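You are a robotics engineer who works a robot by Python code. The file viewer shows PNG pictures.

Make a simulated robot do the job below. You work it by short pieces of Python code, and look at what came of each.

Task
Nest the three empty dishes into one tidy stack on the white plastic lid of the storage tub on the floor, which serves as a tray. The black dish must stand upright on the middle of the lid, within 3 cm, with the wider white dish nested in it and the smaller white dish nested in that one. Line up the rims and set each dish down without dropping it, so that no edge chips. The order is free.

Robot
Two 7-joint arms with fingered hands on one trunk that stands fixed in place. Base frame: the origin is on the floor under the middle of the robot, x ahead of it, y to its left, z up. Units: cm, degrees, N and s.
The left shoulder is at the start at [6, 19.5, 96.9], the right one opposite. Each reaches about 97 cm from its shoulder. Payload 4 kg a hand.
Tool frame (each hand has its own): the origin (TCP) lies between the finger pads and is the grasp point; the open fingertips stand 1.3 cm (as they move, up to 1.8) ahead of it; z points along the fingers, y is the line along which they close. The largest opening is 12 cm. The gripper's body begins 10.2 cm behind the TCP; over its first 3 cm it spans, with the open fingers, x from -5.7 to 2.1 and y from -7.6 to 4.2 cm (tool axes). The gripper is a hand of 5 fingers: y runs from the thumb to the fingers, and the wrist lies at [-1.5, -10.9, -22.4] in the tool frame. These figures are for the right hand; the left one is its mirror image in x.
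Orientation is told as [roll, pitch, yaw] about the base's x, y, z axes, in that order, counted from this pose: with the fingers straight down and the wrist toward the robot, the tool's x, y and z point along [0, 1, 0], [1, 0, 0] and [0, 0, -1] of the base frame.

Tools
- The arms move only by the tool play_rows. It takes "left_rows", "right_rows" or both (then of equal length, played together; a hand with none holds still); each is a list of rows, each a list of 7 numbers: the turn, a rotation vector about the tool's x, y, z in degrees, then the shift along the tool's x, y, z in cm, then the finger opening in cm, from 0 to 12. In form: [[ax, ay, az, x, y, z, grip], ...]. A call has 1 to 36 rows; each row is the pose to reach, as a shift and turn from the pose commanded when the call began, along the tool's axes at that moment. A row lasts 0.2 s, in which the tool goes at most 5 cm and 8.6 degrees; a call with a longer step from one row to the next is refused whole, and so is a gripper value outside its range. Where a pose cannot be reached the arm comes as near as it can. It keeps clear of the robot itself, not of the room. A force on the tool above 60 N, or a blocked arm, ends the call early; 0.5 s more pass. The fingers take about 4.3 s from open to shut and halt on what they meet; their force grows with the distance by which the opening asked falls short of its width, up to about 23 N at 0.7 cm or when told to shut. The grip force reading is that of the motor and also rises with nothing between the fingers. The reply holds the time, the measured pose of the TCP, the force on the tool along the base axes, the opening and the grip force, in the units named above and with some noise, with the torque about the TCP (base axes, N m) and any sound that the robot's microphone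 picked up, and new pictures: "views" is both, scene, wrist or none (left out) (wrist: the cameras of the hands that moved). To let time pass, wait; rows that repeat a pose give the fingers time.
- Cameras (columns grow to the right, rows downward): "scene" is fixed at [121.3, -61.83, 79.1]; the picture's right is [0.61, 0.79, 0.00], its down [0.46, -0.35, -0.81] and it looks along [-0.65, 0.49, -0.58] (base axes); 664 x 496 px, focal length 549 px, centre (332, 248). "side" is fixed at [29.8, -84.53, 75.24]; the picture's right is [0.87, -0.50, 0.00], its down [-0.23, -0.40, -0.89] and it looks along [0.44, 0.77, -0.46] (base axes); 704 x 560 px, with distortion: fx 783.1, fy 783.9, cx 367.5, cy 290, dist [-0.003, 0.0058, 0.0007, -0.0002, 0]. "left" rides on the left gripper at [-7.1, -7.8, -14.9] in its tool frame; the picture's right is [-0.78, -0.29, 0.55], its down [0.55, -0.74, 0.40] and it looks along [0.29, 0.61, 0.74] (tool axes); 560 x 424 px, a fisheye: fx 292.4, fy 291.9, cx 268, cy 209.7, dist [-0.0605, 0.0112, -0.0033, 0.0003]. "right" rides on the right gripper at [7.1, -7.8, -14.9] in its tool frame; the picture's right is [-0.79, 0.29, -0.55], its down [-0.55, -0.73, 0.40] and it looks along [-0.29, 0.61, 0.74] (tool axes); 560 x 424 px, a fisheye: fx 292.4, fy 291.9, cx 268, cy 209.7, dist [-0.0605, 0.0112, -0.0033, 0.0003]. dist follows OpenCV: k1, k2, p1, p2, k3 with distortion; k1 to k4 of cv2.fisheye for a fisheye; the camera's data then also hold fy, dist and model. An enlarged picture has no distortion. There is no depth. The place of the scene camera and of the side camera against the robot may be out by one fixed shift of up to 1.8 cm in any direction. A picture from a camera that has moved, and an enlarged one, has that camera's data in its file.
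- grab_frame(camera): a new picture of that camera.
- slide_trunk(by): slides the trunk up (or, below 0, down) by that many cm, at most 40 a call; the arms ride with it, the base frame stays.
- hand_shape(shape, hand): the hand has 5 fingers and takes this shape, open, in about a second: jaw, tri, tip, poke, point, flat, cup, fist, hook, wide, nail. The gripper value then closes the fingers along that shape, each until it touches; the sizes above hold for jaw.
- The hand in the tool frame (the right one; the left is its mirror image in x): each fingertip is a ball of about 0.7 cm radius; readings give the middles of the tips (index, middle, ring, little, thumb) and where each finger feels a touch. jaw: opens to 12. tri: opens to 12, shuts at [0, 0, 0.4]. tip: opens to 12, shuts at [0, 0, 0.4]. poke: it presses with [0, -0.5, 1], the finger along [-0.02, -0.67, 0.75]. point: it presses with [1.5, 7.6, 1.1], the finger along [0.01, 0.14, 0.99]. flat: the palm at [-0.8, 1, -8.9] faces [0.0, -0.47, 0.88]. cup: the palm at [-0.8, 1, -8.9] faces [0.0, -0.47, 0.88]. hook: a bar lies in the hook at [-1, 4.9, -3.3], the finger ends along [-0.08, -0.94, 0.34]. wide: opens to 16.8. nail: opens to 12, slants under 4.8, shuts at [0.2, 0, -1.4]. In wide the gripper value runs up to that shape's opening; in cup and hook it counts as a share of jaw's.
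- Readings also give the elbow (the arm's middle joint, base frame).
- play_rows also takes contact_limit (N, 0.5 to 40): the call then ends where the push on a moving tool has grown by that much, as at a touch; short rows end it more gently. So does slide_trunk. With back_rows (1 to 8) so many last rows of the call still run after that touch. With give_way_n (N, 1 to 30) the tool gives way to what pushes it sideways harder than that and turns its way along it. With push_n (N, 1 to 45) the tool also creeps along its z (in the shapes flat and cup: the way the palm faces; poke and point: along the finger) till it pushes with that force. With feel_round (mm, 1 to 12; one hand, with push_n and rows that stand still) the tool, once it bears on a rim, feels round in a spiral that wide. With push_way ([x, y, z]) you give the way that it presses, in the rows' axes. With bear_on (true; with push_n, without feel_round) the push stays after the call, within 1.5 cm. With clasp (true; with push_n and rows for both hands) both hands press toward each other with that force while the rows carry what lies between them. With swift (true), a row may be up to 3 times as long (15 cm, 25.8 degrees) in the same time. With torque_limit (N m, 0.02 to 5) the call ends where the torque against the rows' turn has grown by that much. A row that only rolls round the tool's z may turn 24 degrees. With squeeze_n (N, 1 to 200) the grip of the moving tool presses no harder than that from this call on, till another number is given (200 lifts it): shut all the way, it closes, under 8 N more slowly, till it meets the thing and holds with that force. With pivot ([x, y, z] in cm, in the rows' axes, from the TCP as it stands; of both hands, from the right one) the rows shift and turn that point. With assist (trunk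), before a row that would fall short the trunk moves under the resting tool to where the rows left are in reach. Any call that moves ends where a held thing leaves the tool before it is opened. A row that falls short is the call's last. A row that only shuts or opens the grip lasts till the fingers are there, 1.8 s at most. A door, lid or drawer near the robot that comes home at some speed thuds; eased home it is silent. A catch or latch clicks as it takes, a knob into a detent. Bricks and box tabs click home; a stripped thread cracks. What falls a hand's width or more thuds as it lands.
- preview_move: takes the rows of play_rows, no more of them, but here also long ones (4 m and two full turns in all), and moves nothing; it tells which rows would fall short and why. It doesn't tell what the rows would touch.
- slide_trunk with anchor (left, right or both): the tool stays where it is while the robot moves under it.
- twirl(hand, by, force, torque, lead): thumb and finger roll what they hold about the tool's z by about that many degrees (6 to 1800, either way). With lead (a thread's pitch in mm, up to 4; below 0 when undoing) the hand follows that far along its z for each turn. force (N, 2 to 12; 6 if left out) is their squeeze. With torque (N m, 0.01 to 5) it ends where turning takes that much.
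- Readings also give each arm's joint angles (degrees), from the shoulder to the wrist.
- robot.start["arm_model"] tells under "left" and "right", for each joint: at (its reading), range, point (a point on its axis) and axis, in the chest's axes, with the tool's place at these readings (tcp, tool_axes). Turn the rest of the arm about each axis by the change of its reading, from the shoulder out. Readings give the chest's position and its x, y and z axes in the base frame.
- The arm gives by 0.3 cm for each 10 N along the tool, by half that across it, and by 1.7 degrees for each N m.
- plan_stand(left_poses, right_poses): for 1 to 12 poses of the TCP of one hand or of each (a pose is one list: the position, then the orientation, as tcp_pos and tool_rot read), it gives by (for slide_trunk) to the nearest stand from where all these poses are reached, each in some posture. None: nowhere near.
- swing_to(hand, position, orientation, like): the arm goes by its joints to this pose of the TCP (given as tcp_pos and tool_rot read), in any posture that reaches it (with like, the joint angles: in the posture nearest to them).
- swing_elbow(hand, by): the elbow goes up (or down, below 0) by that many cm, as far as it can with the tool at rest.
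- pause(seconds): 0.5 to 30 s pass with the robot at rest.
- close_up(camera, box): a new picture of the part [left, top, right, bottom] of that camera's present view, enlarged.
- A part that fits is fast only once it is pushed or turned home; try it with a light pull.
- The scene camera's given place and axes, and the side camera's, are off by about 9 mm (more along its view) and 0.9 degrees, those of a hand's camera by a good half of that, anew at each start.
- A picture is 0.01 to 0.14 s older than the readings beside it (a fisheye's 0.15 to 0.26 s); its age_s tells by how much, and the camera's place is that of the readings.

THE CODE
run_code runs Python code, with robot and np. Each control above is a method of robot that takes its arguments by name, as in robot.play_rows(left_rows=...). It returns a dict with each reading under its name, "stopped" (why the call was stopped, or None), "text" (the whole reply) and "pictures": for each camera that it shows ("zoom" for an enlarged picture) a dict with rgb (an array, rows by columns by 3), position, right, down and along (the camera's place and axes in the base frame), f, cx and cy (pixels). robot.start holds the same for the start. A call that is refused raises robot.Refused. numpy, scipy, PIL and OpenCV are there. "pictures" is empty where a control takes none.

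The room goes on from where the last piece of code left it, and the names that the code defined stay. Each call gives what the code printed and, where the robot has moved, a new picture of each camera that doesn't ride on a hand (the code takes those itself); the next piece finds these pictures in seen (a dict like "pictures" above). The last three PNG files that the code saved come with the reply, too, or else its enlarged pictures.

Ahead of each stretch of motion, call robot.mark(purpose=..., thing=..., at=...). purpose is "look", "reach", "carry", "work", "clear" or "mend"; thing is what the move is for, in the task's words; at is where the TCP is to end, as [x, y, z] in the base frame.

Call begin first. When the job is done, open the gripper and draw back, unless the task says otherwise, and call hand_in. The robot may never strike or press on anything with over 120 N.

Request:
begin()

```text
The code runs in /workdir/runs/start0.
time: 0.0
left_tcp_pos: [60.08, 2.62, 53.36]
left_tool_rot: [0.1, -0.1, -0.4]
left_ft_force: [-0.2, 0.3, 0.3]
left_ft_torque: [0.0, 0.03, 0.01]
left_grip_width: 11.99
left_finger_force: 0.0
left_shape: jaw
left_fingertips: [[-0.59, 6.68, 0.5], [1.15, 6.62, 0.51], [2.84, 6.8, -0.03], [4.31, 6.89, -1.84], [-0.05, -6.72, 0.2]]
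left_joint angles: [-33.3, 76.8, -22.3, 90.9, 48.4, -15.6, -24.1]
left_elbow: [36.37, 4.24, 107.34]
right_tcp_pos: [36.96, -31.73, 52.99]
right_tool_rot: [0.2, -0.2, -0.1]
right_ft_force: [0.2, 0.1, 0.0]
right_ft_torque: [-0.01, 0.0, -0.01]
right_grip_width: 11.96
right_finger_force: 0.2
right_shape: jaw
right_fingertips: [[0.58, 6.74, 0.5], [-1.04, 6.71, 0.51], [-2.8, 6.8, -0.04], [-4.29, 6.91, -1.77], [0.03, -6.81, 0.21]]
right_joint angles: [21.2, 52.7, -9.3, 138.7, -8.4, -52.5, -23.0]
right_elbow: [33.83, -36.65, 110.34]
trunk travel left (down, up): [-39.1, 19.9]
chest position: [-1.42, -0.26, 97.17]
chest axes: [[0.9999, -0.0004, 0.0137], [0.0004, 1.0, 0.0027], [-0.0137, -0.0027, 0.9999]]
at 0 s; pictures: scene, side
```

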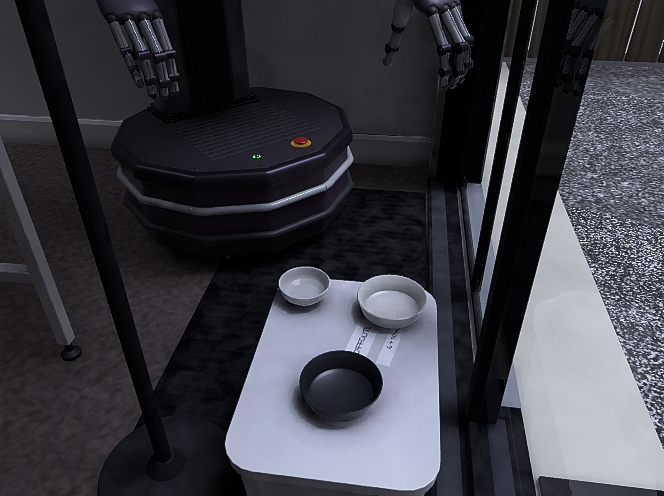

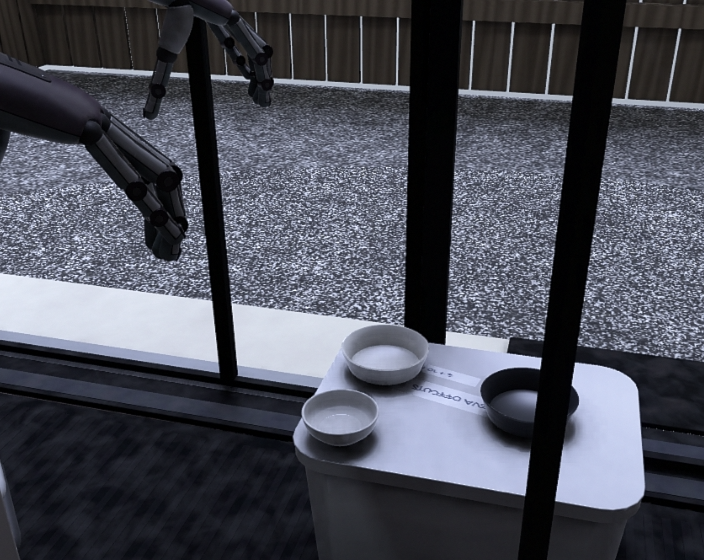

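```python
import pickle, cv2
from PIL import Image
print(robot.start.keys())
for k,v in robot.start['pictures'].items():
    print(k,{a:b for a,b in v.items() if a!='rgb'})
print(robot.start['arm_model'])
Z={}
r=robot.close_up(camera='scene',box=[210,250,460,496]); Z['sc']=r['pictures']['zoom']
r=robot.close_up(camera='side',box=[280,290,660,560]); Z['sd']=r['pictures']['zoom']
for k,v in Z.items(): print(k,v['rgb'].shape,{a:b for a,b in v.items() if a!='rgb'})
```

```text
dict_keys(['stopped', 'text', 'time', 'left_tcp_pos', 'left_tool_rot', 'left_ft_force', 'left_ft_torque', 'left_grip_width', 'left_finger_force', 'left_shape', 'left_fingertips', 'left_joint angles', 'left_elbow', 'right_tcp_pos', 'right_tool_rot', 'right_ft_force', 'right_ft_torque', 'right_grip_width', 'right_finger_force', 'right_shape', 'right_fingertips', 'right_joint angles', 'right_elbow', 'trunk travel left (down, up)', 'chest position', 'chest axes', 'pictures', 'arm_model'])
scene {'position': array([121.3 , -61.83,  79.1 ]), 'right': array([0.608, 0.794, 0.   ]), 'down': array([ 0.4609, -0.3529, -0.8143]), 'along': array([-0.6465,  0.495 , -0.5805]), 'f': 548.6, 'cx': 332.0, 'cy': 248.0, 'age_s': 0.071}
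right {'position': array([ 29.18, -24.68,  67.84]), 'right': array([ 0.287 , -0.7875,  0.5454]), 'down': array([-0.7358, -0.5458, -0.4008]), 'along': array([ 0.6134, -0.2862, -0.7361]), 'f': 292.4, 'cx': 268.0, 'cy': 209.7, 'fy': 291.9, 'dist': array([-0.0605,  0.0112, -0.0033,  0.0003]), 'model': 'fisheye', 'age_s': 0.193}
left {'position': array([52.14, -4.34, 67.99]), 'right': array([-0.2938, -0.7834, -0.5478]), 'down': array([-0.7324,  0.5527, -0.3977]), 'along': array([ 0.6142,  0.2843, -0.736 ]), 'f': 292.4, 'cx': 268.0, 'cy': 209.7, 'fy': 291.9, 'dist': array([-0.0605,  0.0112, -0.0033,  0.0003]), 'model': 'fisheye', 'age_s': 0.2}
side {'position': array([ 29.8 , -84.53,  75.24]), 'right': array([ 0.8675, -0.4974,  0.    ]), 'down': array([-0.2289, -0.3993, -0.8878]), 'along': array([ 0.4416,  0.7702, -0.4602]), 'f': 783.1, 'cx': 367.5, 'cy': 290.0, 'fy': 783.9, 'dist': array([-0.003 ,  0.0058,  0.0007, -0.0002,  0.    ]), 'model': 'radial', 'age_s': 0.077}
{'left': {'at': [-33.3, 76.8, -22.27, 90.92, 48.44, -15.63, -24.06], 'range': [[-129.0, 129.0], [-84.0, 118.0], [-147.0, 147.0], [2.0, 147.0], [-164.0, 164.0], [-115.0, 115.0], [-172.0, 172.0]], 'point': [[7.11, 13.98, -15.97], [7.32, 19.72, -0.37], [15.98, 15.25, 3.73], [37.58, 4.37, 9.82], [44.75, 1.45, 0.74], [51.26, 4.59, -23.1], [55.32, 4.55, -28.8]], 'axis': [[0.0128, 0.3454, 0.9384], [0.545, 0.7844, -0.2962], [-0.8191, 0.4227, -0.3877], [0.4365, 0.8979, 0.0567], [-0.3589, 0.116, 0.9262], [-0.3277, 0.9134, -0.2413], [-0.581, 0.0066, 0.8139]], 'slides': [False, False, False, False, False, False, False], 'tcp': [61.53, 2.93, -45.73], 'tool_axes': [[0.0045, 1.0, -0.0049], [0.9997, -0.0046, -0.0258], [-0.0258, -0.0048, -0.9997]]}, 'right': {'at': [21.23, 52.67, -9.26, 138.7, -8.39, -52.5, -22.97], 'range': [[-129.0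, 129.0], [-84.0, 118.0], [-147.0, 147.0], [2.0, 147.0], [-164.0, 164.0], [-115.0, 115.0], [-172.0, 172.0]], 'point': [[7.11, -13.55, -15.89], [7.32, -19.21, -0.27], [15.22, -24.25, 4.61], [35.5, -36.31, 12.73], [36.02, -34.24, 1.0], [28.18, -32.82, -22.61], [32.25, -32.85, -28.3]], 'axis': [[-0.0129, 0.3404, -0.9402], [0.3664, 0.8765, 0.3123], [0.7476, -0.4771, 0.462], [0.4507, 0.8754, 0.1747], [-0.2397, 0.3072, -0.921], [0.3204, 0.9205, 0.2237], [0.5811, -0.0045, -0.8139]], 'slides': [False, False, False, False, False, False, False], 'tcp': [38.47, -31.43, -45.25], 'tool_axes': [[0.0031, 1.0, -0.0034], [0.9997, -0.0032, -0.0257], [-0.0257, -0.0033, -0.9997]]}}
sc (496, 664, 3) {'position': array([121.3 , -61.83,  79.1 ]), 'right': array([0.608, 0.794, 0.   ]), 'down': array([ 0.4609, -0.3529, -0.8143]), 'along': array([-0.6465,  0.495 , -0.5805]), 'f': 1106.2, 'cx': 326.0, 'cy': -4.0, 'age_s': 0.071}
sd (563, 704, 3) {'position': array([ 29.8 , -84.53,  75.24]), 'right': array([ 0.8675, -0.4974,  0.    ]), 'down': array([-0.2289, -0.3993, -0.8878]), 'along': array([ 0.4416,  0.7702, -0.4602]), 'f': 1450.3, 'cx': 162.0, 'cy': 31.9, 'age_s': 0.077}
at 0 s; pictures: 002_zoom.png, 003_zoom.png
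```

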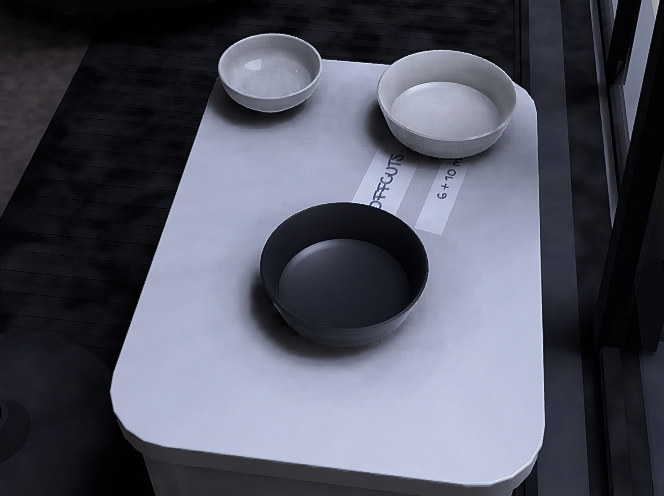

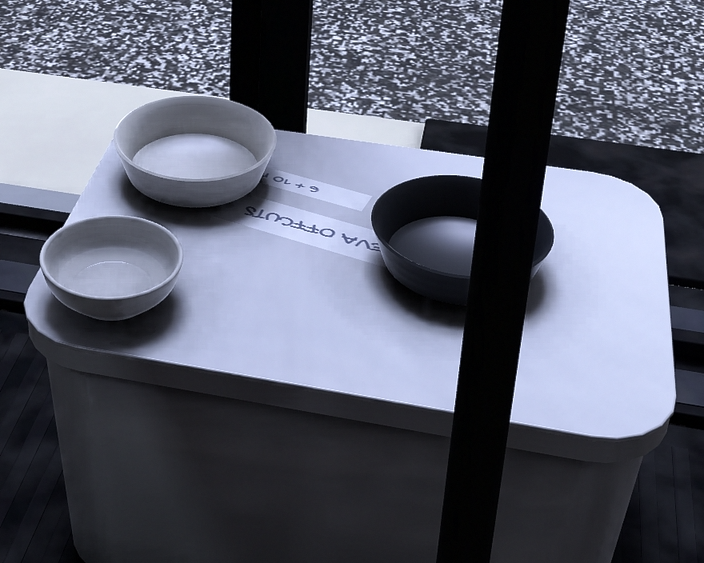

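```python
S=robot.start['pictures']
def sv(rgb,name,scale=1,gamma=1):
    a=rgb.astype(np.float32)/255
    a=(a**gamma*255).clip(0,255).astype(np.uint8)
    if scale!=1: a=cv2.resize(a,None,fx=scale,fy=scale,interpolation=cv2.INTER_CUBIC)
    Image.fromarray(a).save(name)
sv(S['left']['rgb'],'l.png',2,0.7); sv(S['right']['rgb'],'r.png',2,0.7); sv(S['scene']['rgb'],'s.png',2,0.6)
```

```text
at 0 s; pictures: l.png, r.png, s.png
```

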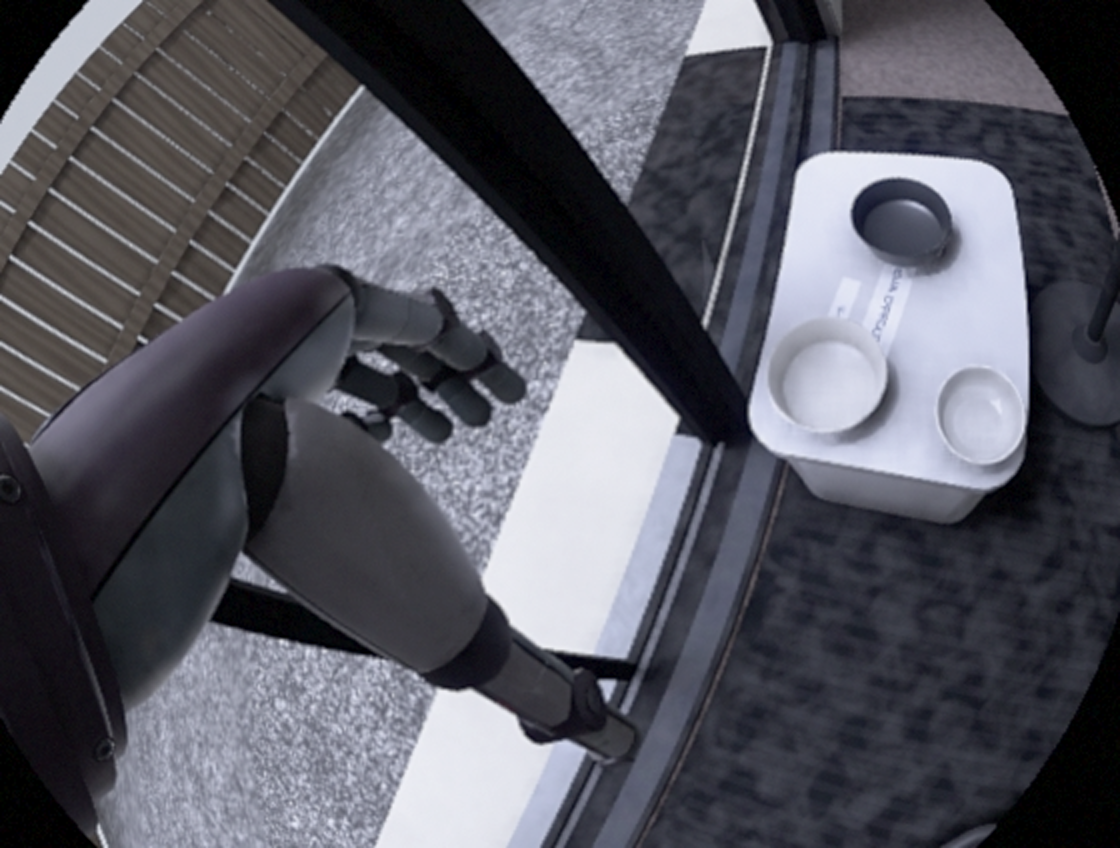

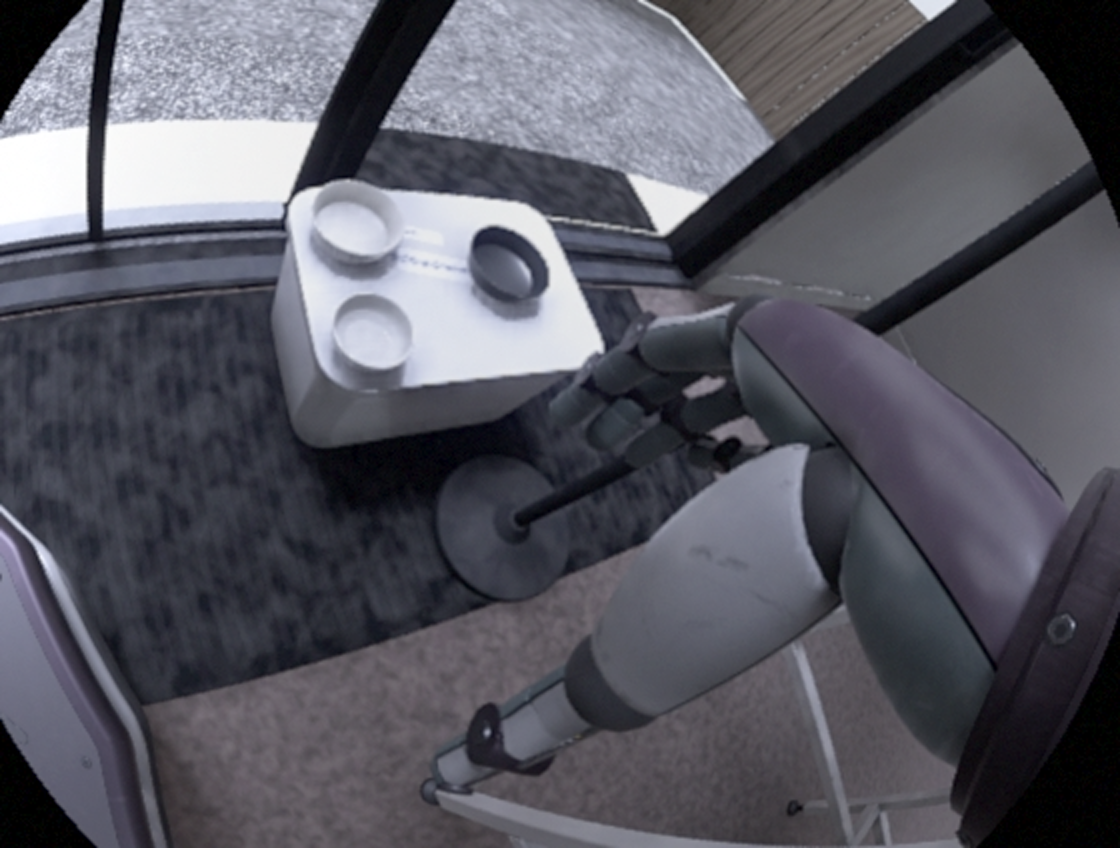

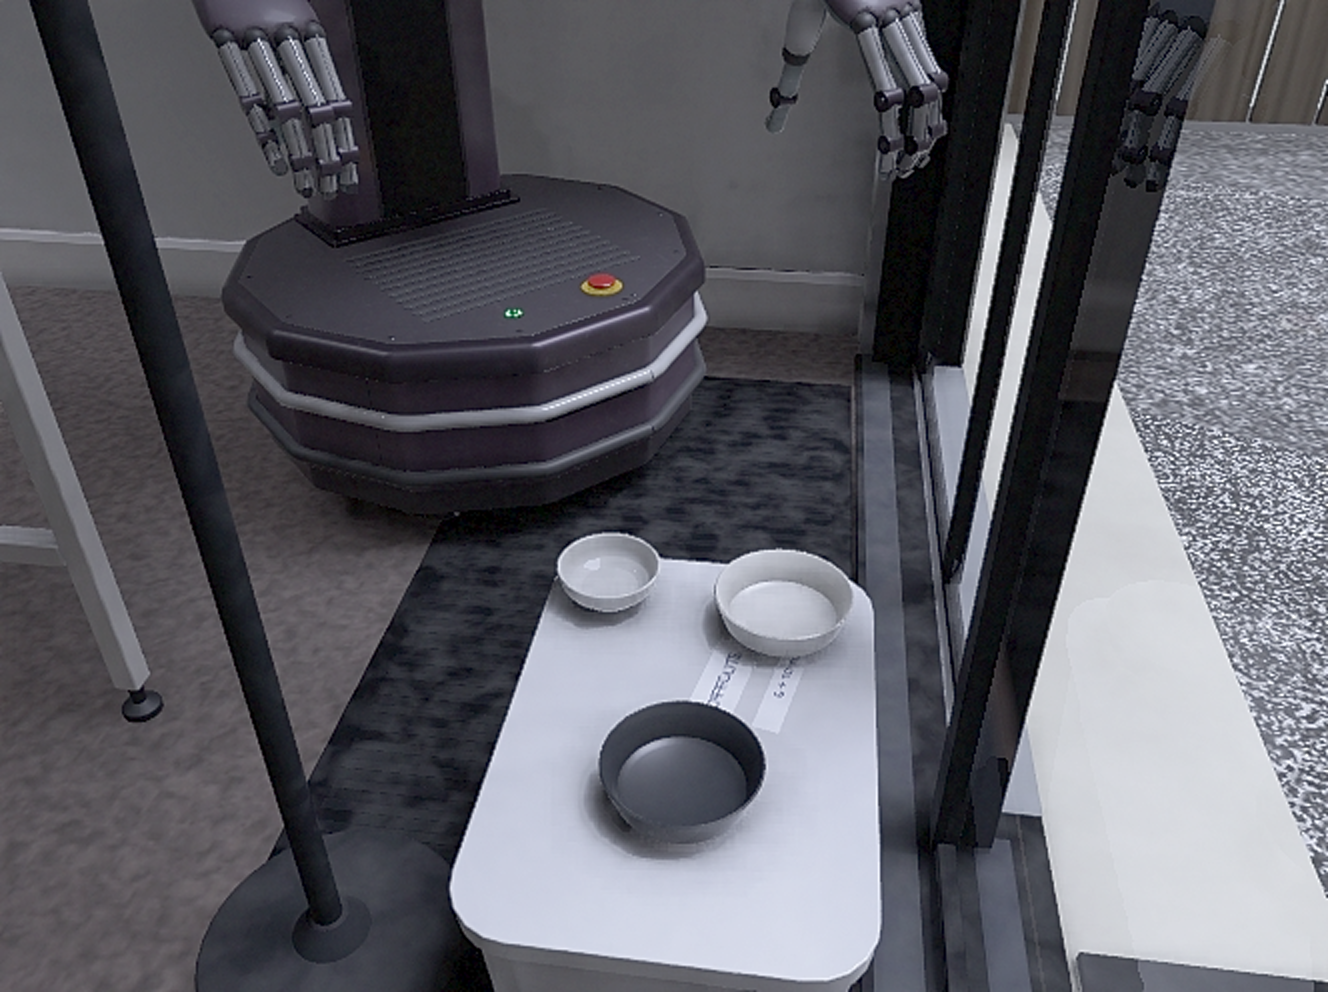

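```python
r=robot.close_up(camera='left',box=[350,65,540,260]); Z['l']=r['pictures']['zoom']
r=robot.close_up(camera='right',box=[125,75,315,230]); Z['r']=r['pictures']['zoom']
for k in 'lr':
    v=Z[k]; print(k,v['rgb'].shape,{a:b for a,b in v.items() if a!='rgb'})
sv(Z['l']['rgb'],'zl.png',2); sv(Z['r']['rgb'],'zr.png',2)
```

```text
l (560, 560, 3) {'position': array([52.14, -4.34, 67.99]), 'right': array([-0.2938, -0.7834, -0.5478]), 'down': array([-0.7324,  0.5527, -0.3977]), 'along': array([ 0.6142,  0.2843, -0.736 ]), 'f': 230.7, 'cx': 65.0, 'cy': 494.6, 'age_s': 0.2}
r (560, 560, 3) {'position': array([ 29.18, -24.68,  67.84]), 'right': array([ 0.287 , -0.7875,  0.5454]), 'down': array([-0.7358, -0.5458, -0.4008]), 'along': array([ 0.6134, -0.2862, -0.7361]), 'f': 719.0, 'cx': 432.0, 'cy': 456.0, 'age_s': 0.193}
at 0 s; pictures: zl.png, zr.png
```

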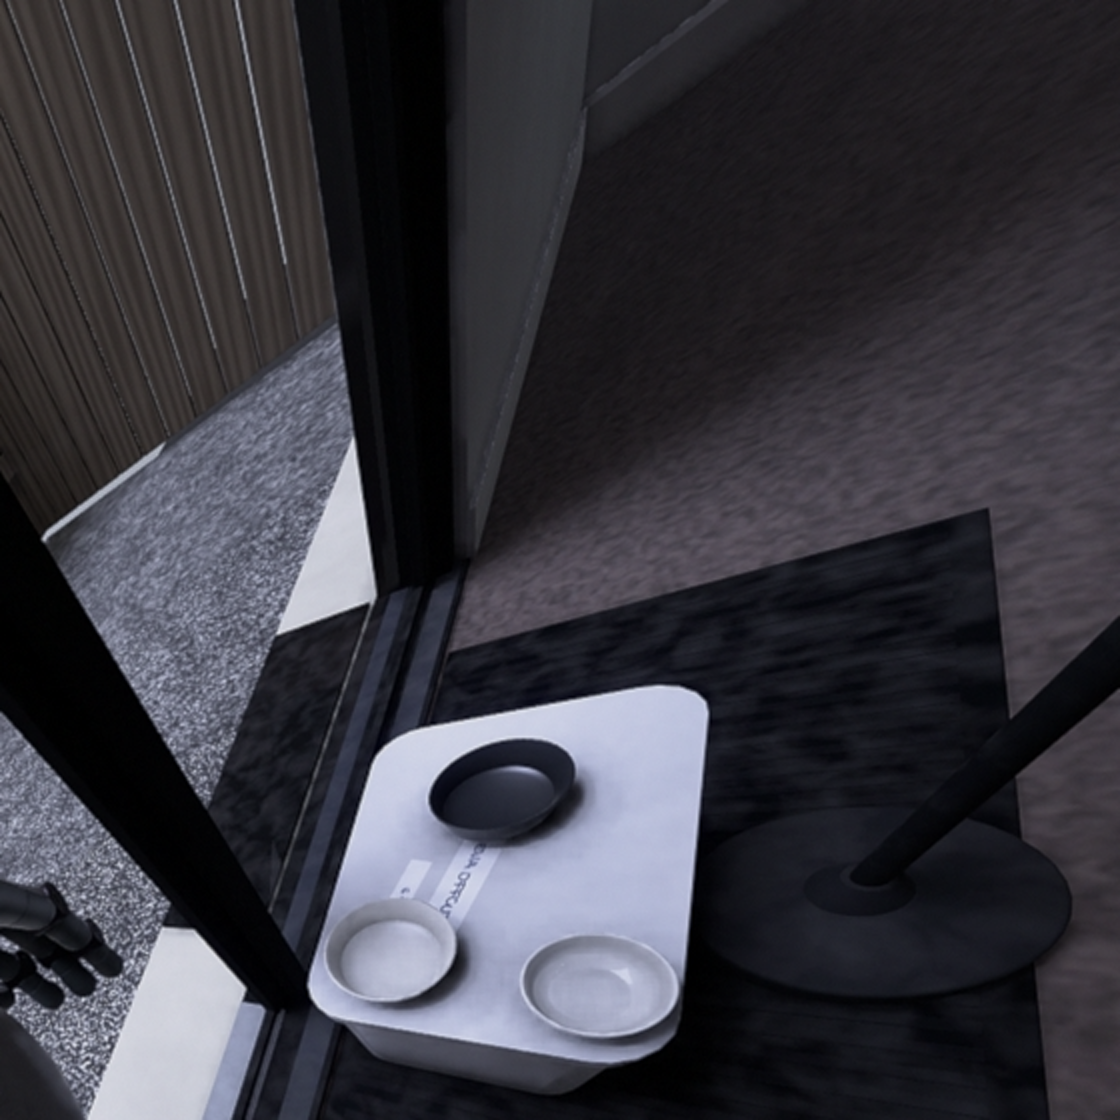

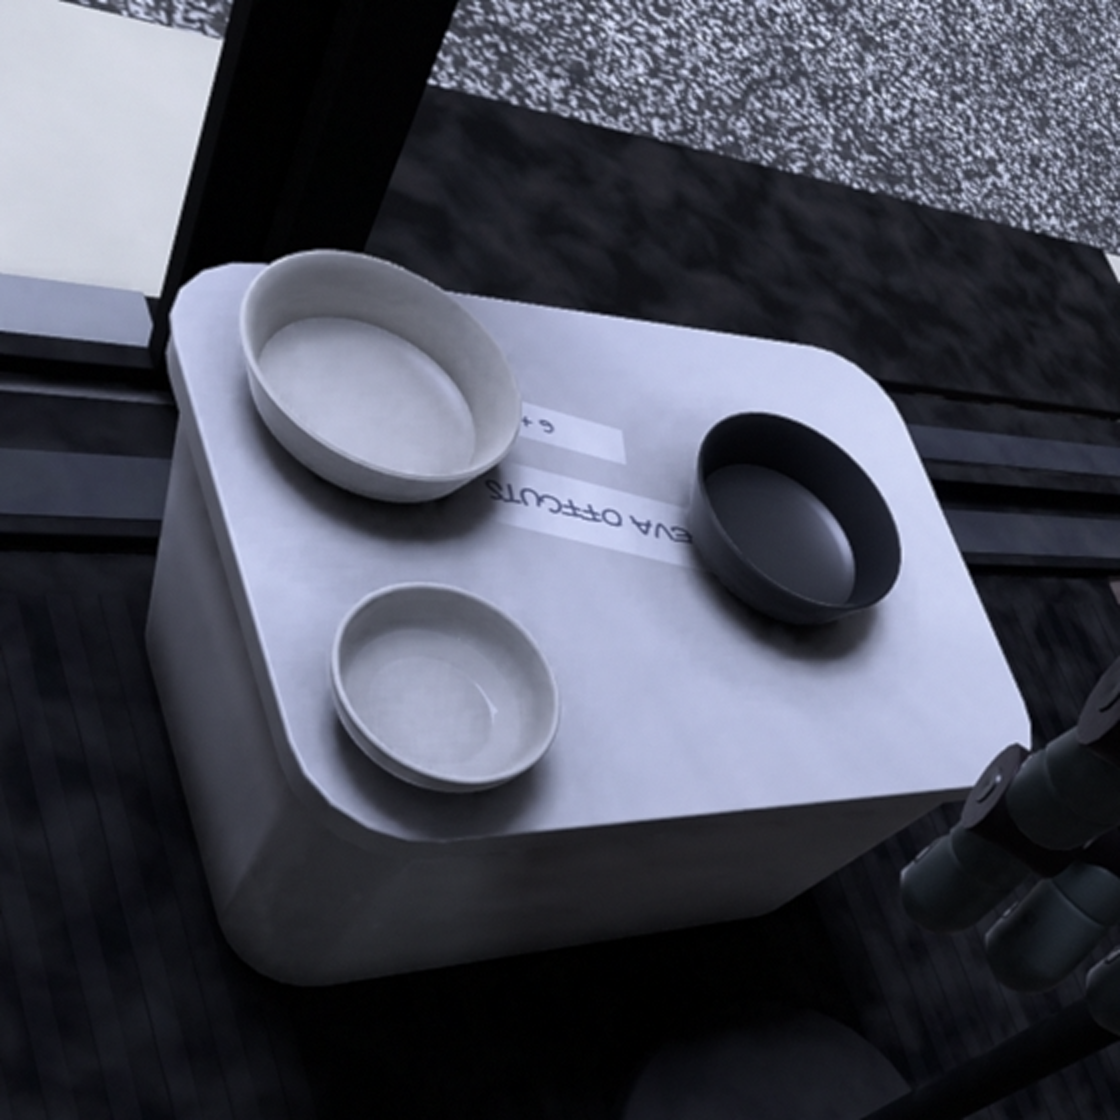

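```python
from scipy.optimize import least_squares
from scipy.spatial.transform import Rotation as Rot
from scipy.ndimage import map_coordinates, gaussian_filter
def camR(c):
    R=np.array([c['right'],c['down'],c['along']],float).T
    u,_,vt=np.linalg.svd(R); return u@vt
def adj(c,d):
    c2=dict(c); R=camR(c); R2=R@Rot.from_rotvec(np.radians(d[3:6])).as_matrix()
    c2['position']=np.array(c['position'])+R@np.array(d[:3]); c2['right'],c2['down'],c2['along']=R2.T
    return c2
def proj(c,P):
    P=np.atleast_2d(P); q=(P-c['position'])@camR(c)
    fy=c.get('fy',c['f'])
    if c.get('model')=='fisheye':
        r=np.hypot(q[:,0],q[:,1]); th=np.arctan2(r,q[:,2]); k=c['dist']
        td=th*(1+k[0]*th**2+k[1]*th**4+k[2]*th**6+k[3]*th**8)
        return np.c_[c['cx']+c['f']*td*q[:,0]/r,c['cy']+fy*td*q[:,1]/r]
    return np.c_[c['cx']+c['f']*q[:,0]/q[:,2],c['cy']+fy*q[:,1]/q[:,2]]
def ray(c,uv):
    uv=np.atleast_2d(np.array(uv,float)); fy=c.get('fy',c['f'])
    x=(uv[:,0]-c['cx'])/c['f']; y=(uv[:,1]-c['cy'])/fy
    if c.get('model')=='fisheye':
        td=np.hypot(x,y); th=td.copy(); k=c['dist']
        for _ in range(20): th=td/(1+k[0]*th**2+k[1]*th**4+k[2]*th**6+k[3]*th**8)
        d=np.c_[np.sin(th)*x/td,np.sin(th)*y/td,np.cos(th)]
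    else: d=np.c_[x,y,np.ones(len(x))]
    d=d@camR(c).T; return d/np.linalg.norm(d,axis=1)[:,None]
def onz(c,uv,z):
    d=ray(c,uv); t=(z-c['position'][2])/d[:,2]; return c['position']+d*t[:,None]
obs={'sc':{'s':[(218.5,68),(322,66),(270,33.5),(270,99)],'w':[(377,90),(516,98),(445,50),(447,139)],'b':[(260,264),(429,265),(344,202),(345,329)],
 'ym':[(205,110),(115,370)],'xm':[(330,61),(380,64)],'yp':[(537,130),(544,430)],'xp':[(165,447),(480,481)]},
'sd':{'w':[(114,137),(276,137),(195,96),(195,180)],'s':[(39,257),(183,256),(111,216),(111,299)],'b':[(371,218),(554,238),(450,175),(460,279)],
 'ym':[(90,347),(440,409),(560,431)],'xm':[(105,152),(70,212)],'yp':[(290,131),(470,155),(590,171)],'xp':[(664,230),(674,390)]},
'l':{'b':[(429,800),(577,768),(520,739),(480,829)],'w':[(325,958),(457,944),(400,899),(380,1003)],'s':[(520,984),(679,988),(595,935),(603,1037)],
 'xp':[(420,728),(640,688)],'ym':[(707,730),(688,950)],'xm':[(360,1020),(580,1058)],'yp':[(367,780),(315,960)]},
'r':{'w':[(241,325),(521,410),(325,250),(430,481)],'s':[(332,665),(559,705),(420,583),(465,786)],'b':[(696,470),(901,555),(752,413),(845,607)],
 'yp':[(470,295),(800,344)],'xp':[(905,425),(1020,700)],'ym':[(470,838),(950,789)],'xm':[(180,370),(295,755)]}}
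for k in 'lr':
    obs[k]={a:np.array(b)/2 for a,b in obs[k].items()}
cams=['sc','sd','l','r']
def unpack(p):
    D={'s':p[0:4],'w':p[4:8],'b':p[8:12]}; lid=p[12:18]; sh=p[18:21]
    C={}
    for i,k in enumerate(cams):
        c=adj(Z[k],p[21+6*i:27+6*i])
        if i<2: c['position']=c['position']+sh
        C[k]=c
    return D,lid,C
def res(p,sig=0.08):
    D,lid,C=unpack(p); out=[]
    for k in cams:
        for n in 'swb':
            P=onz(C[k],obs[k][n],D[n][2]); out+=list((np.hypot(*(P[:,:2]-D[n][:2]).T)-D[n][3])/sig)
        a=np.radians(lid[3]); ex=np.array([np.cos(a),np.sin(a)]); ey=np.array([-np.sin(a),np.cos(a)])
        for n,e,h in [('xp',ex,lid[4]),('xm',-ex,lid[4]),('yp',ey,lid[5]),('ym',-ey,lid[5])]:
            P=onz(C[k],obs[k][n],lid[2]); out+=list(((P[:,:2]-lid[:2])@e-h)/sig)
    out+=list(p[18:21]/0.8)
    for i in range(4):
        s=1 if i<2 else 0.55
        out+=list(p[21+6*i:27+6*i]/(s*np.array([.5,.5,.8,.52,.52,.52])))
    return np.array(out)
p0=np.r_[55,-28,33,5, 65,-18,33,6, 73,-33,33,7, 70,-28,28,-40,22,15, np.zeros(27)]
f=least_squares(res,p0); p=f.x
np.set_printoptions(precision=2,suppress=True,linewidth=160)
D,lid,C=unpack(p); print(D,lid,p[18:21],p[21:].reshape(4,6),f.cost,len(f.fun))
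print(np.sqrt(np.diag(np.linalg.inv(f.jac.T@f.jac)))[:21])
```

```text
{'s': array([ 62.96, -22.74,  24.19,   4.2 ]), 'w': array([ 74.25, -13.84,  24.25,   5.45]), 'b': array([ 82.95, -30.93,  24.3 ,   5.45])} [ 78.47 -26.64  21.25 -45.33  18.73  13.25] [ 0.27 -0.15  0.37] [[ 0.09 -0.2  -0.14  0.8  -0.01  0.28]
 [ 0.18  0.09 -0.15 -0.04  0.45  0.26]
 [ 0.26 -0.16 -0.46 -0.22  0.49 -0.37]
 [-0.33 -0.19 -0.02 -0.15 -0.2  -0.05]] 46.7964394093911 109
[0.3  0.23 0.44 0.04 0.35 0.24 0.44 0.05 0.4  0.27 0.44 0.05 0.38 0.26 0.46 0.19 0.14 0.1  0.49 0.53 0.44]
at 0 s; pictures: none, as the robot has not moved
```

```python
Z['sd_w']=robot.close_up(camera='side',box=[328,310,444,402])['pictures']['zoom']
Z['sd_s']=robot.close_up(camera='side',box=[283,372,399,464])['pictures']['zoom']
Z['sd_b']=robot.close_up(camera='side',box=[470,357,588,451])['pictures']['zoom']
```

```text
at 0 s; pictures: 006_zoom.png, 007_zoom.png, 008_zoom.png
```

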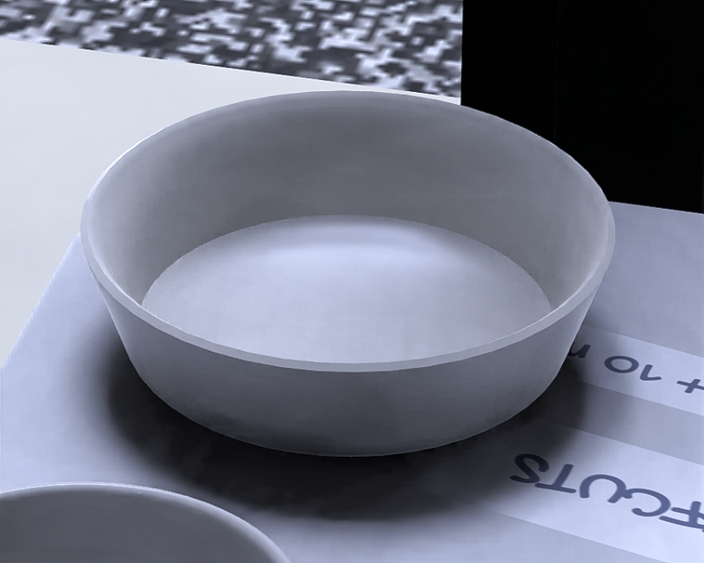

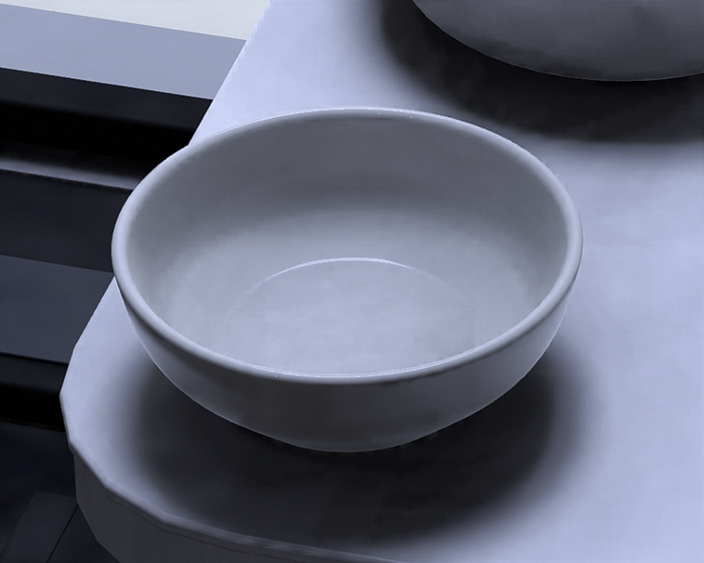

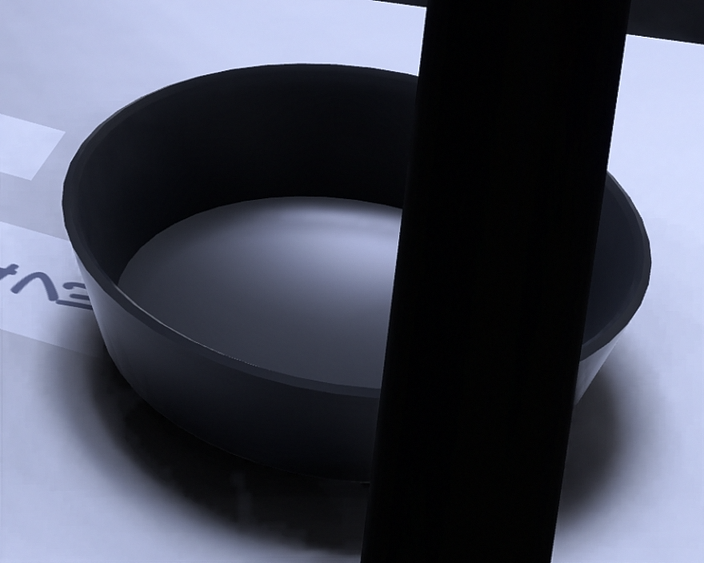

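```python
Z['sc_w']=robot.close_up(camera='scene',box=[336,260,446,342])['pictures']['zoom']
Z['sc_s']=robot.close_up(camera='scene',box=[250,247,360,329])['pictures']['zoom']
Z['sc_b']=robot.close_up(camera='scene',box=[283,343,399,430])['pictures']['zoom']
```

```text
at 0 s; pictures: 009_zoom.png, 010_zoom.png, 011_zoom.png
```

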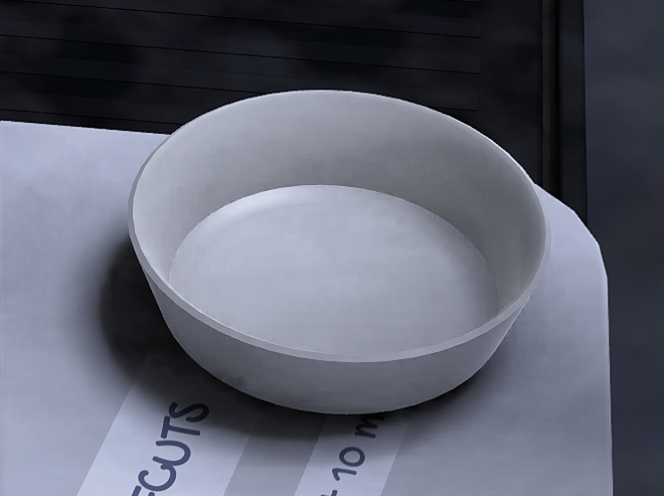

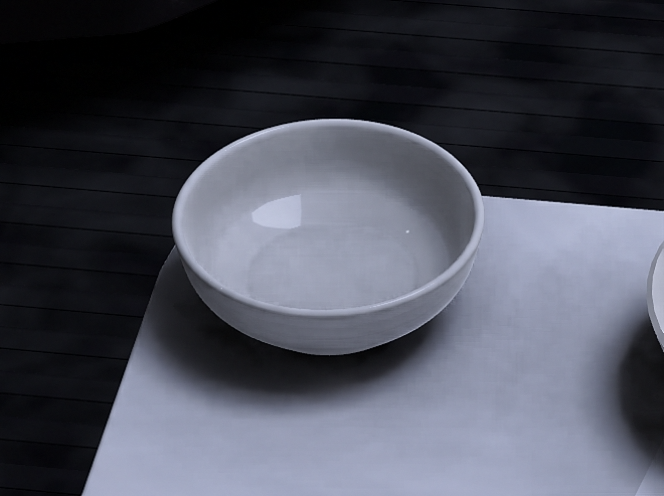

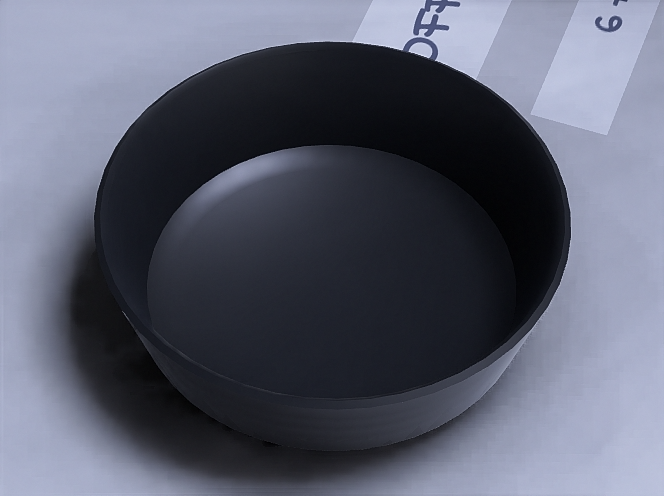

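```python
obs2={'sd_w':{'w':[(80,228),(615,232),(345,91),(350,372),(150,325),(550,326),(150,137),(550,135)],'wf':[(345,214),(143,303),(550,303),(200,245),(480,241)],'wb':[(350,456),(200,424),(500,423)],'wi':[(350,363),(150,314),(550,313)]},
'sc_w':{'w':[(128,215),(551,238),(325,89.5),(355,362),(200,114),(480,131)],'wf':[(325,184),(168,280),(497,298),(220,209),(440,218)],'wb':[(345,414),(230,385),(450,391)],'wi':[(355,354)]},
'sd_s':{'s':[(111,252),(583,245),(350,108),(340,385)]},
'sc_s':{'s':[(172,222),(484,212),(333,119),(330,317)]},
'sd_b':{'b':[(62,203),(651,263),(305,63.5),(200,74),(370,398)],'bf':[(305,196),(119,285),(180,221),(400,209)],'bb':[(350,481)]},
'sc_b':{'b':[(94,225),(571,225),(330,41),(345,409),(150,103),(510,104)],'bf':[(330,145),(147,290),(516,295),(200,187)],'bb':[(335,451),(450,426)],'bi':[(345,399)]}}
def camk(k,p,Zd=Z):
    i=cams.index(k.split('_')[0]); c=adj(Zd[k],p[21+6*i:27+6*i])
    if i<2: c['position']=c['position']+p[18:21]
    return c
def res2(p):
    out=list(res(p[:45],0.1)); D={'s':p[0:4],'w':p[4:8],'b':p[8:12]}
    for k,o in obs2.items():
        c=camk(k,p)
        for n,uv in o.items():
            d=D[n[0]]; z,r=d[2],d[3]
            if n[1:]=='f': z,r=d[2]-p[45],p[46]
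            if n[1:]=='b': z,r=d[2]-p[47],p[48]
            if n[1:]=='i': r=d[3]-p[49]
            P=onz(c,uv,z); out+=list((np.hypot(*(P[:,:2]-d[:2]).T)-r)/0.05)
    return np.array(out)
f=least_squares(res2,np.r_[p[:45],2.7,4.3,3,4.5,.2]); p=f.x
D,lid,C=unpack(p); print(D,lid,p[18:21],p[21:45].reshape(4,6),p[45:],f.cost,len(f.fun))
print(np.sqrt(np.diag(np.linalg.inv(f.jac.T@f.jac)))[:21])
def full(k,pic):
    i=cams.index(k); c=adj(pic,p[21+6*i:27+6*i])
    if i<2: c['position']=c['position']+p[18:21]
    return c
cs,cd,cl,cr=full('sc',S['scene']),full('sd',S['side']),full('l',S['left']),full('r',S['right'])
def tri(L):
    A=np.zeros((3,3));b=np.zeros(3)
    for c,uv in L:
        d=ray(c,uv)[0];M=np.eye(3)-np.outer(d,d);A+=M;b+=M@c['position']
    return np.linalg.solve(A,b)
def vert(L):
    A=[];b=[]
    for c,uv in L:
        d=ray(c,uv)[0][:2]; n=np.array([-d[1],d[0]])/np.linalg.norm(d);A.append(n);b.append(n@c['position'][:2])
    return np.linalg.lstsq(np.array(A),np.array(b),rcond=None)[:2]
print('pole base',tri([(cs,(163,457)),(cl,(547,168)),(cr,(260,259))]))
print('pole',vert([(cs,(163,457)),(cs,(33,0)),(cd,(605,0)),(cd,(537,550)),(cr,(260,259)),(cr,(540,92))]))
print('door post',vert([(cd,(436,0)),(cd,(426,330)),(cs,(485,420)),(cs,(560,20)),(cl,(360,212)),(cr,(165,85))]))
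print('post corners floor',onz(cs,[(467,422),(497,423)],3))
print('sill edge',onz(cs,[(430,180),(440,490)],1))
print('glass/rail',onz(cs,[(458,185),(470,330)],3))
print('thin bar',tri([(cs,(477,288)),(cd,(229,380)),(cr,(48,119))]))
```

```text
{'s': array([ 63.03, -22.67,  23.99,   4.23]), 'w': array([ 74.36, -13.74,  24.06,   5.51]), 'b': array([ 83.03, -30.87,  24.1 ,   5.5 ])} [ 78.53 -26.56  21.06 -45.39  18.74  13.27] [ 0.22 -0.24  0.44] [[ 0.03 -0.35 -0.02  0.58  0.14  0.11]
 [ 0.31  0.15 -0.07 -0.05  0.37  0.39]
 [ 0.22 -0.15 -0.4  -0.24  0.44 -0.25]
 [-0.31 -0.16 -0.01 -0.16 -0.33 -0.01]] [2.43 4.34 2.51 4.73 0.26] 54.706323481247765 174
[0.3  0.24 0.44 0.03 0.36 0.24 0.44 0.04 0.4  0.27 0.44 0.04 0.38 0.26 0.46 0.2  0.14 0.1  0.49 0.51 0.44]
pole base [ 65.15 -51.41   5.06]
pole (array([ 65.59, -51.43]), array([0.07]))
door post (array([87.73, -3.28]), array([3.44]))
post corners floor [[88.57 -7.98  3.  ]
 [91.78 -4.14  3.  ]]
sill edge [[ 21.45  52.85   1.  ]
 [ 93.59 -19.54   1.  ]]
glass/rail [[31.17 54.17  3.  ]
 [74.04  9.66  3.  ]]
thin bar [65.5  21.38  1.95]
at 0 s; pictures: none, as the robot has not moved
```

```python
R0=np.array([[0,1,0],[1,0,0],[0,0,-1.]]).T
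def toolR(rpy): return Rot.from_euler('xyz',rpy,degrees=True).as_matrix()@R0
def rpy_of(R): return Rot.from_matrix(R@R0.T).as_euler('xyz',degrees=True)
def tips(r,h='right'): return np.array(r[h+'_tcp_pos'])+np.array(r[h+'_fingertips'])@toolR(r[h+'_tool_rot']).T
def circ(c,r,n=90,R=np.eye(3)):
    a=np.linspace(0,2*np.pi,n); return np.array(c[:3])+np.c_[r*np.cos(a),r*np.sin(a),0*a]@R.T
def draw(c,name,balls=(),curves=(),scale=1.5,gamma=0.6):
    a=((c['rgb'].astype(np.float32)/255)**gamma*255).astype(np.uint8)
    a=cv2.resize(a,None,fx=scale,fy=scale,interpolation=cv2.INTER_CUBIC)
    cv=list(curves)
    for b in balls:
        d=b-c['position']; d/=np.linalg.norm(d); u=np.cross(d,[0,0,1.]); u/=np.linalg.norm(u); v=np.cross(d,u)
        cv.append(circ(b,0.7,24,np.c_[u,v,d]))
    for P in cv:
        for q in proj(c,P)*scale:
            if np.all(np.abs(q)<5000): cv2.circle(a,(int(round(q[0]-.5)),int(round(q[1]-.5))),1,(255,40,40),-1)
    Image.fromarray(a).save(name)
st=robot.start
Z['sd_L']=robot.close_up(camera='side',box=[125,0,290,130])['pictures']['zoom']
Z['sc_L']=robot.close_up(camera='scene',box=[365,0,495,100])['pictures']['zoom']
Z['sc_R']=robot.close_up(camera='scene',box=[85,15,205,105])['pictures']['zoom']
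draw(camk('sd_L',p),'a.png',tips(st,'left')); draw(camk('sc_L',p),'b.png',tips(st,'left')); draw(camk('sc_R',p),'c.png',tips(st))
```

```text
at 0 s; pictures: a.png, b.png, c.png
```

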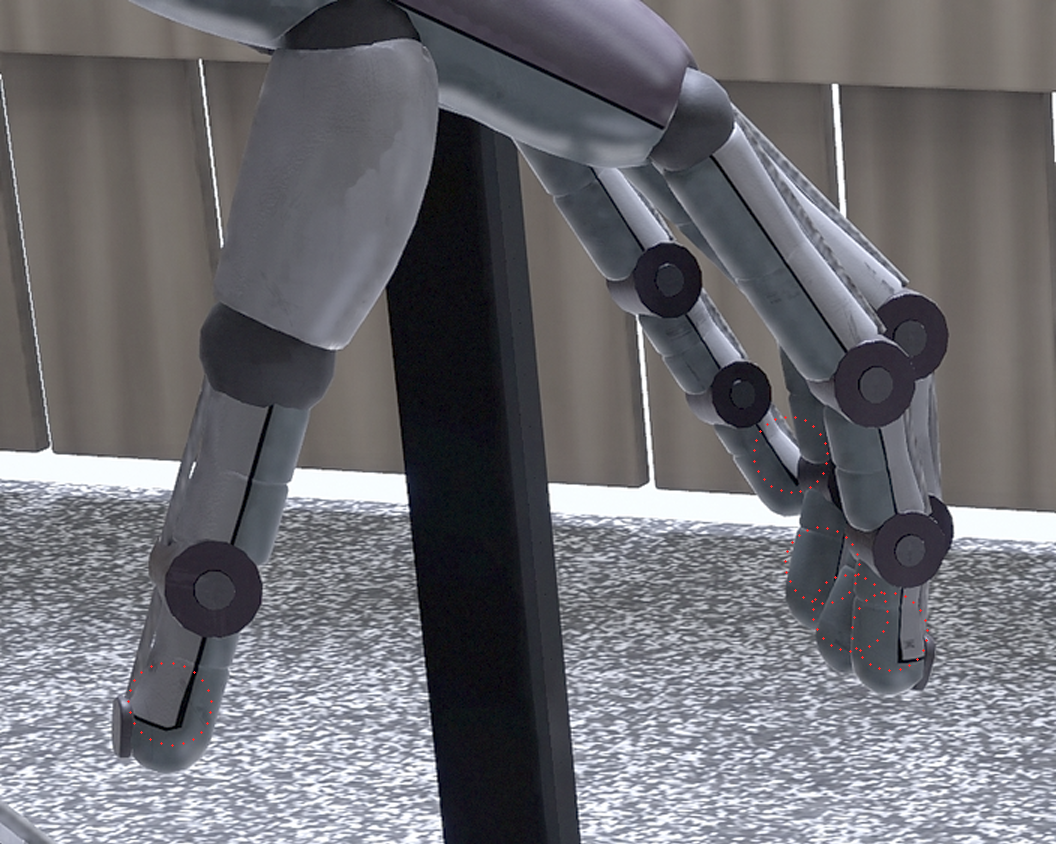

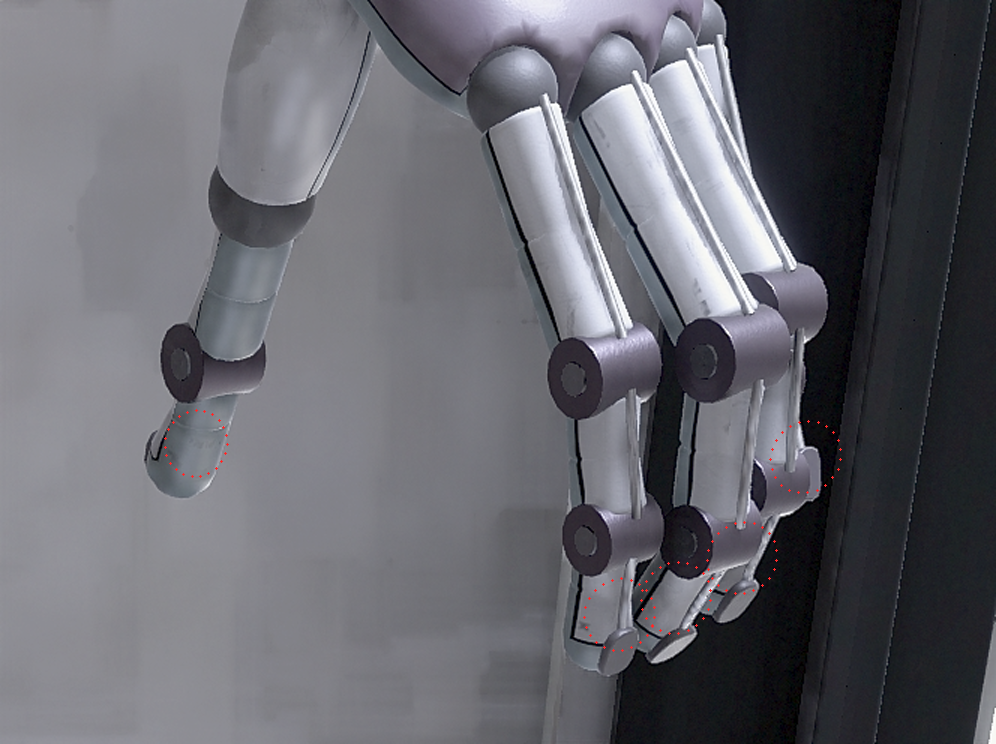

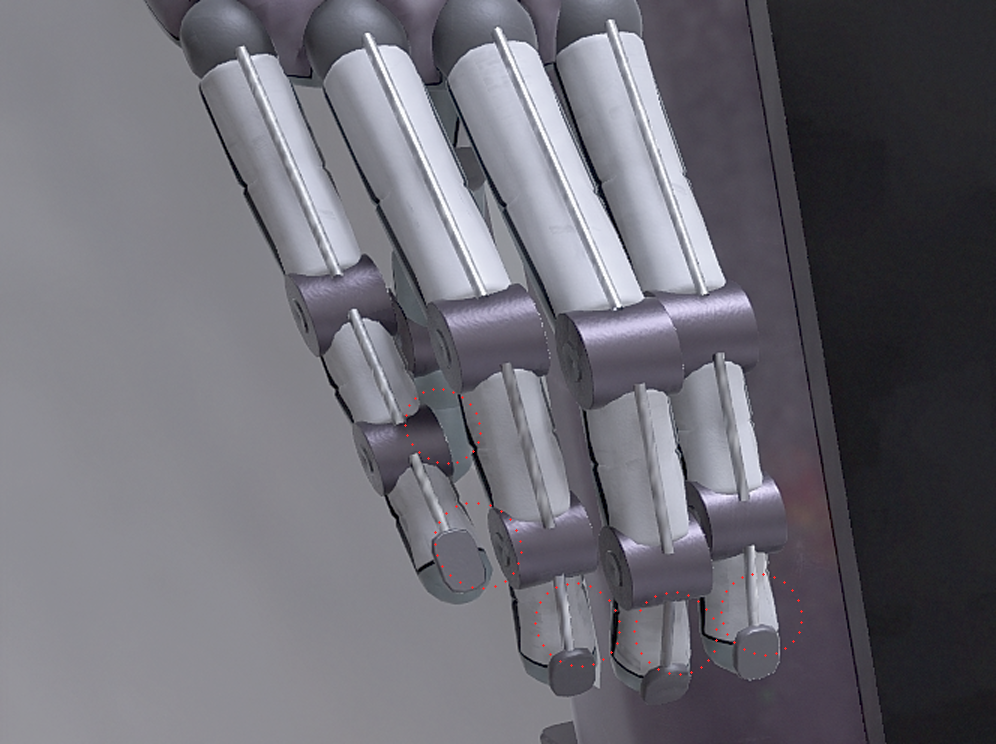

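```python
Z['r_F']=robot.close_up(camera='right',box=[260,150,380,260])['pictures']['zoom']
Z['r_T']=robot.close_up(camera='right',box=[195,335,285,415])['pictures']['zoom']
Z['l_F']=robot.close_up(camera='left',box=[160,160,340,395])['pictures']['zoom']
draw(camk('r_F',p),'a.png',tips(st)); draw(camk('r_T',p),'b.png',tips(st)); draw(camk('l_F',p),'c.png',tips(st,'left'))
```

```text
at 0 s; pictures: a.png, b.png, c.png
```

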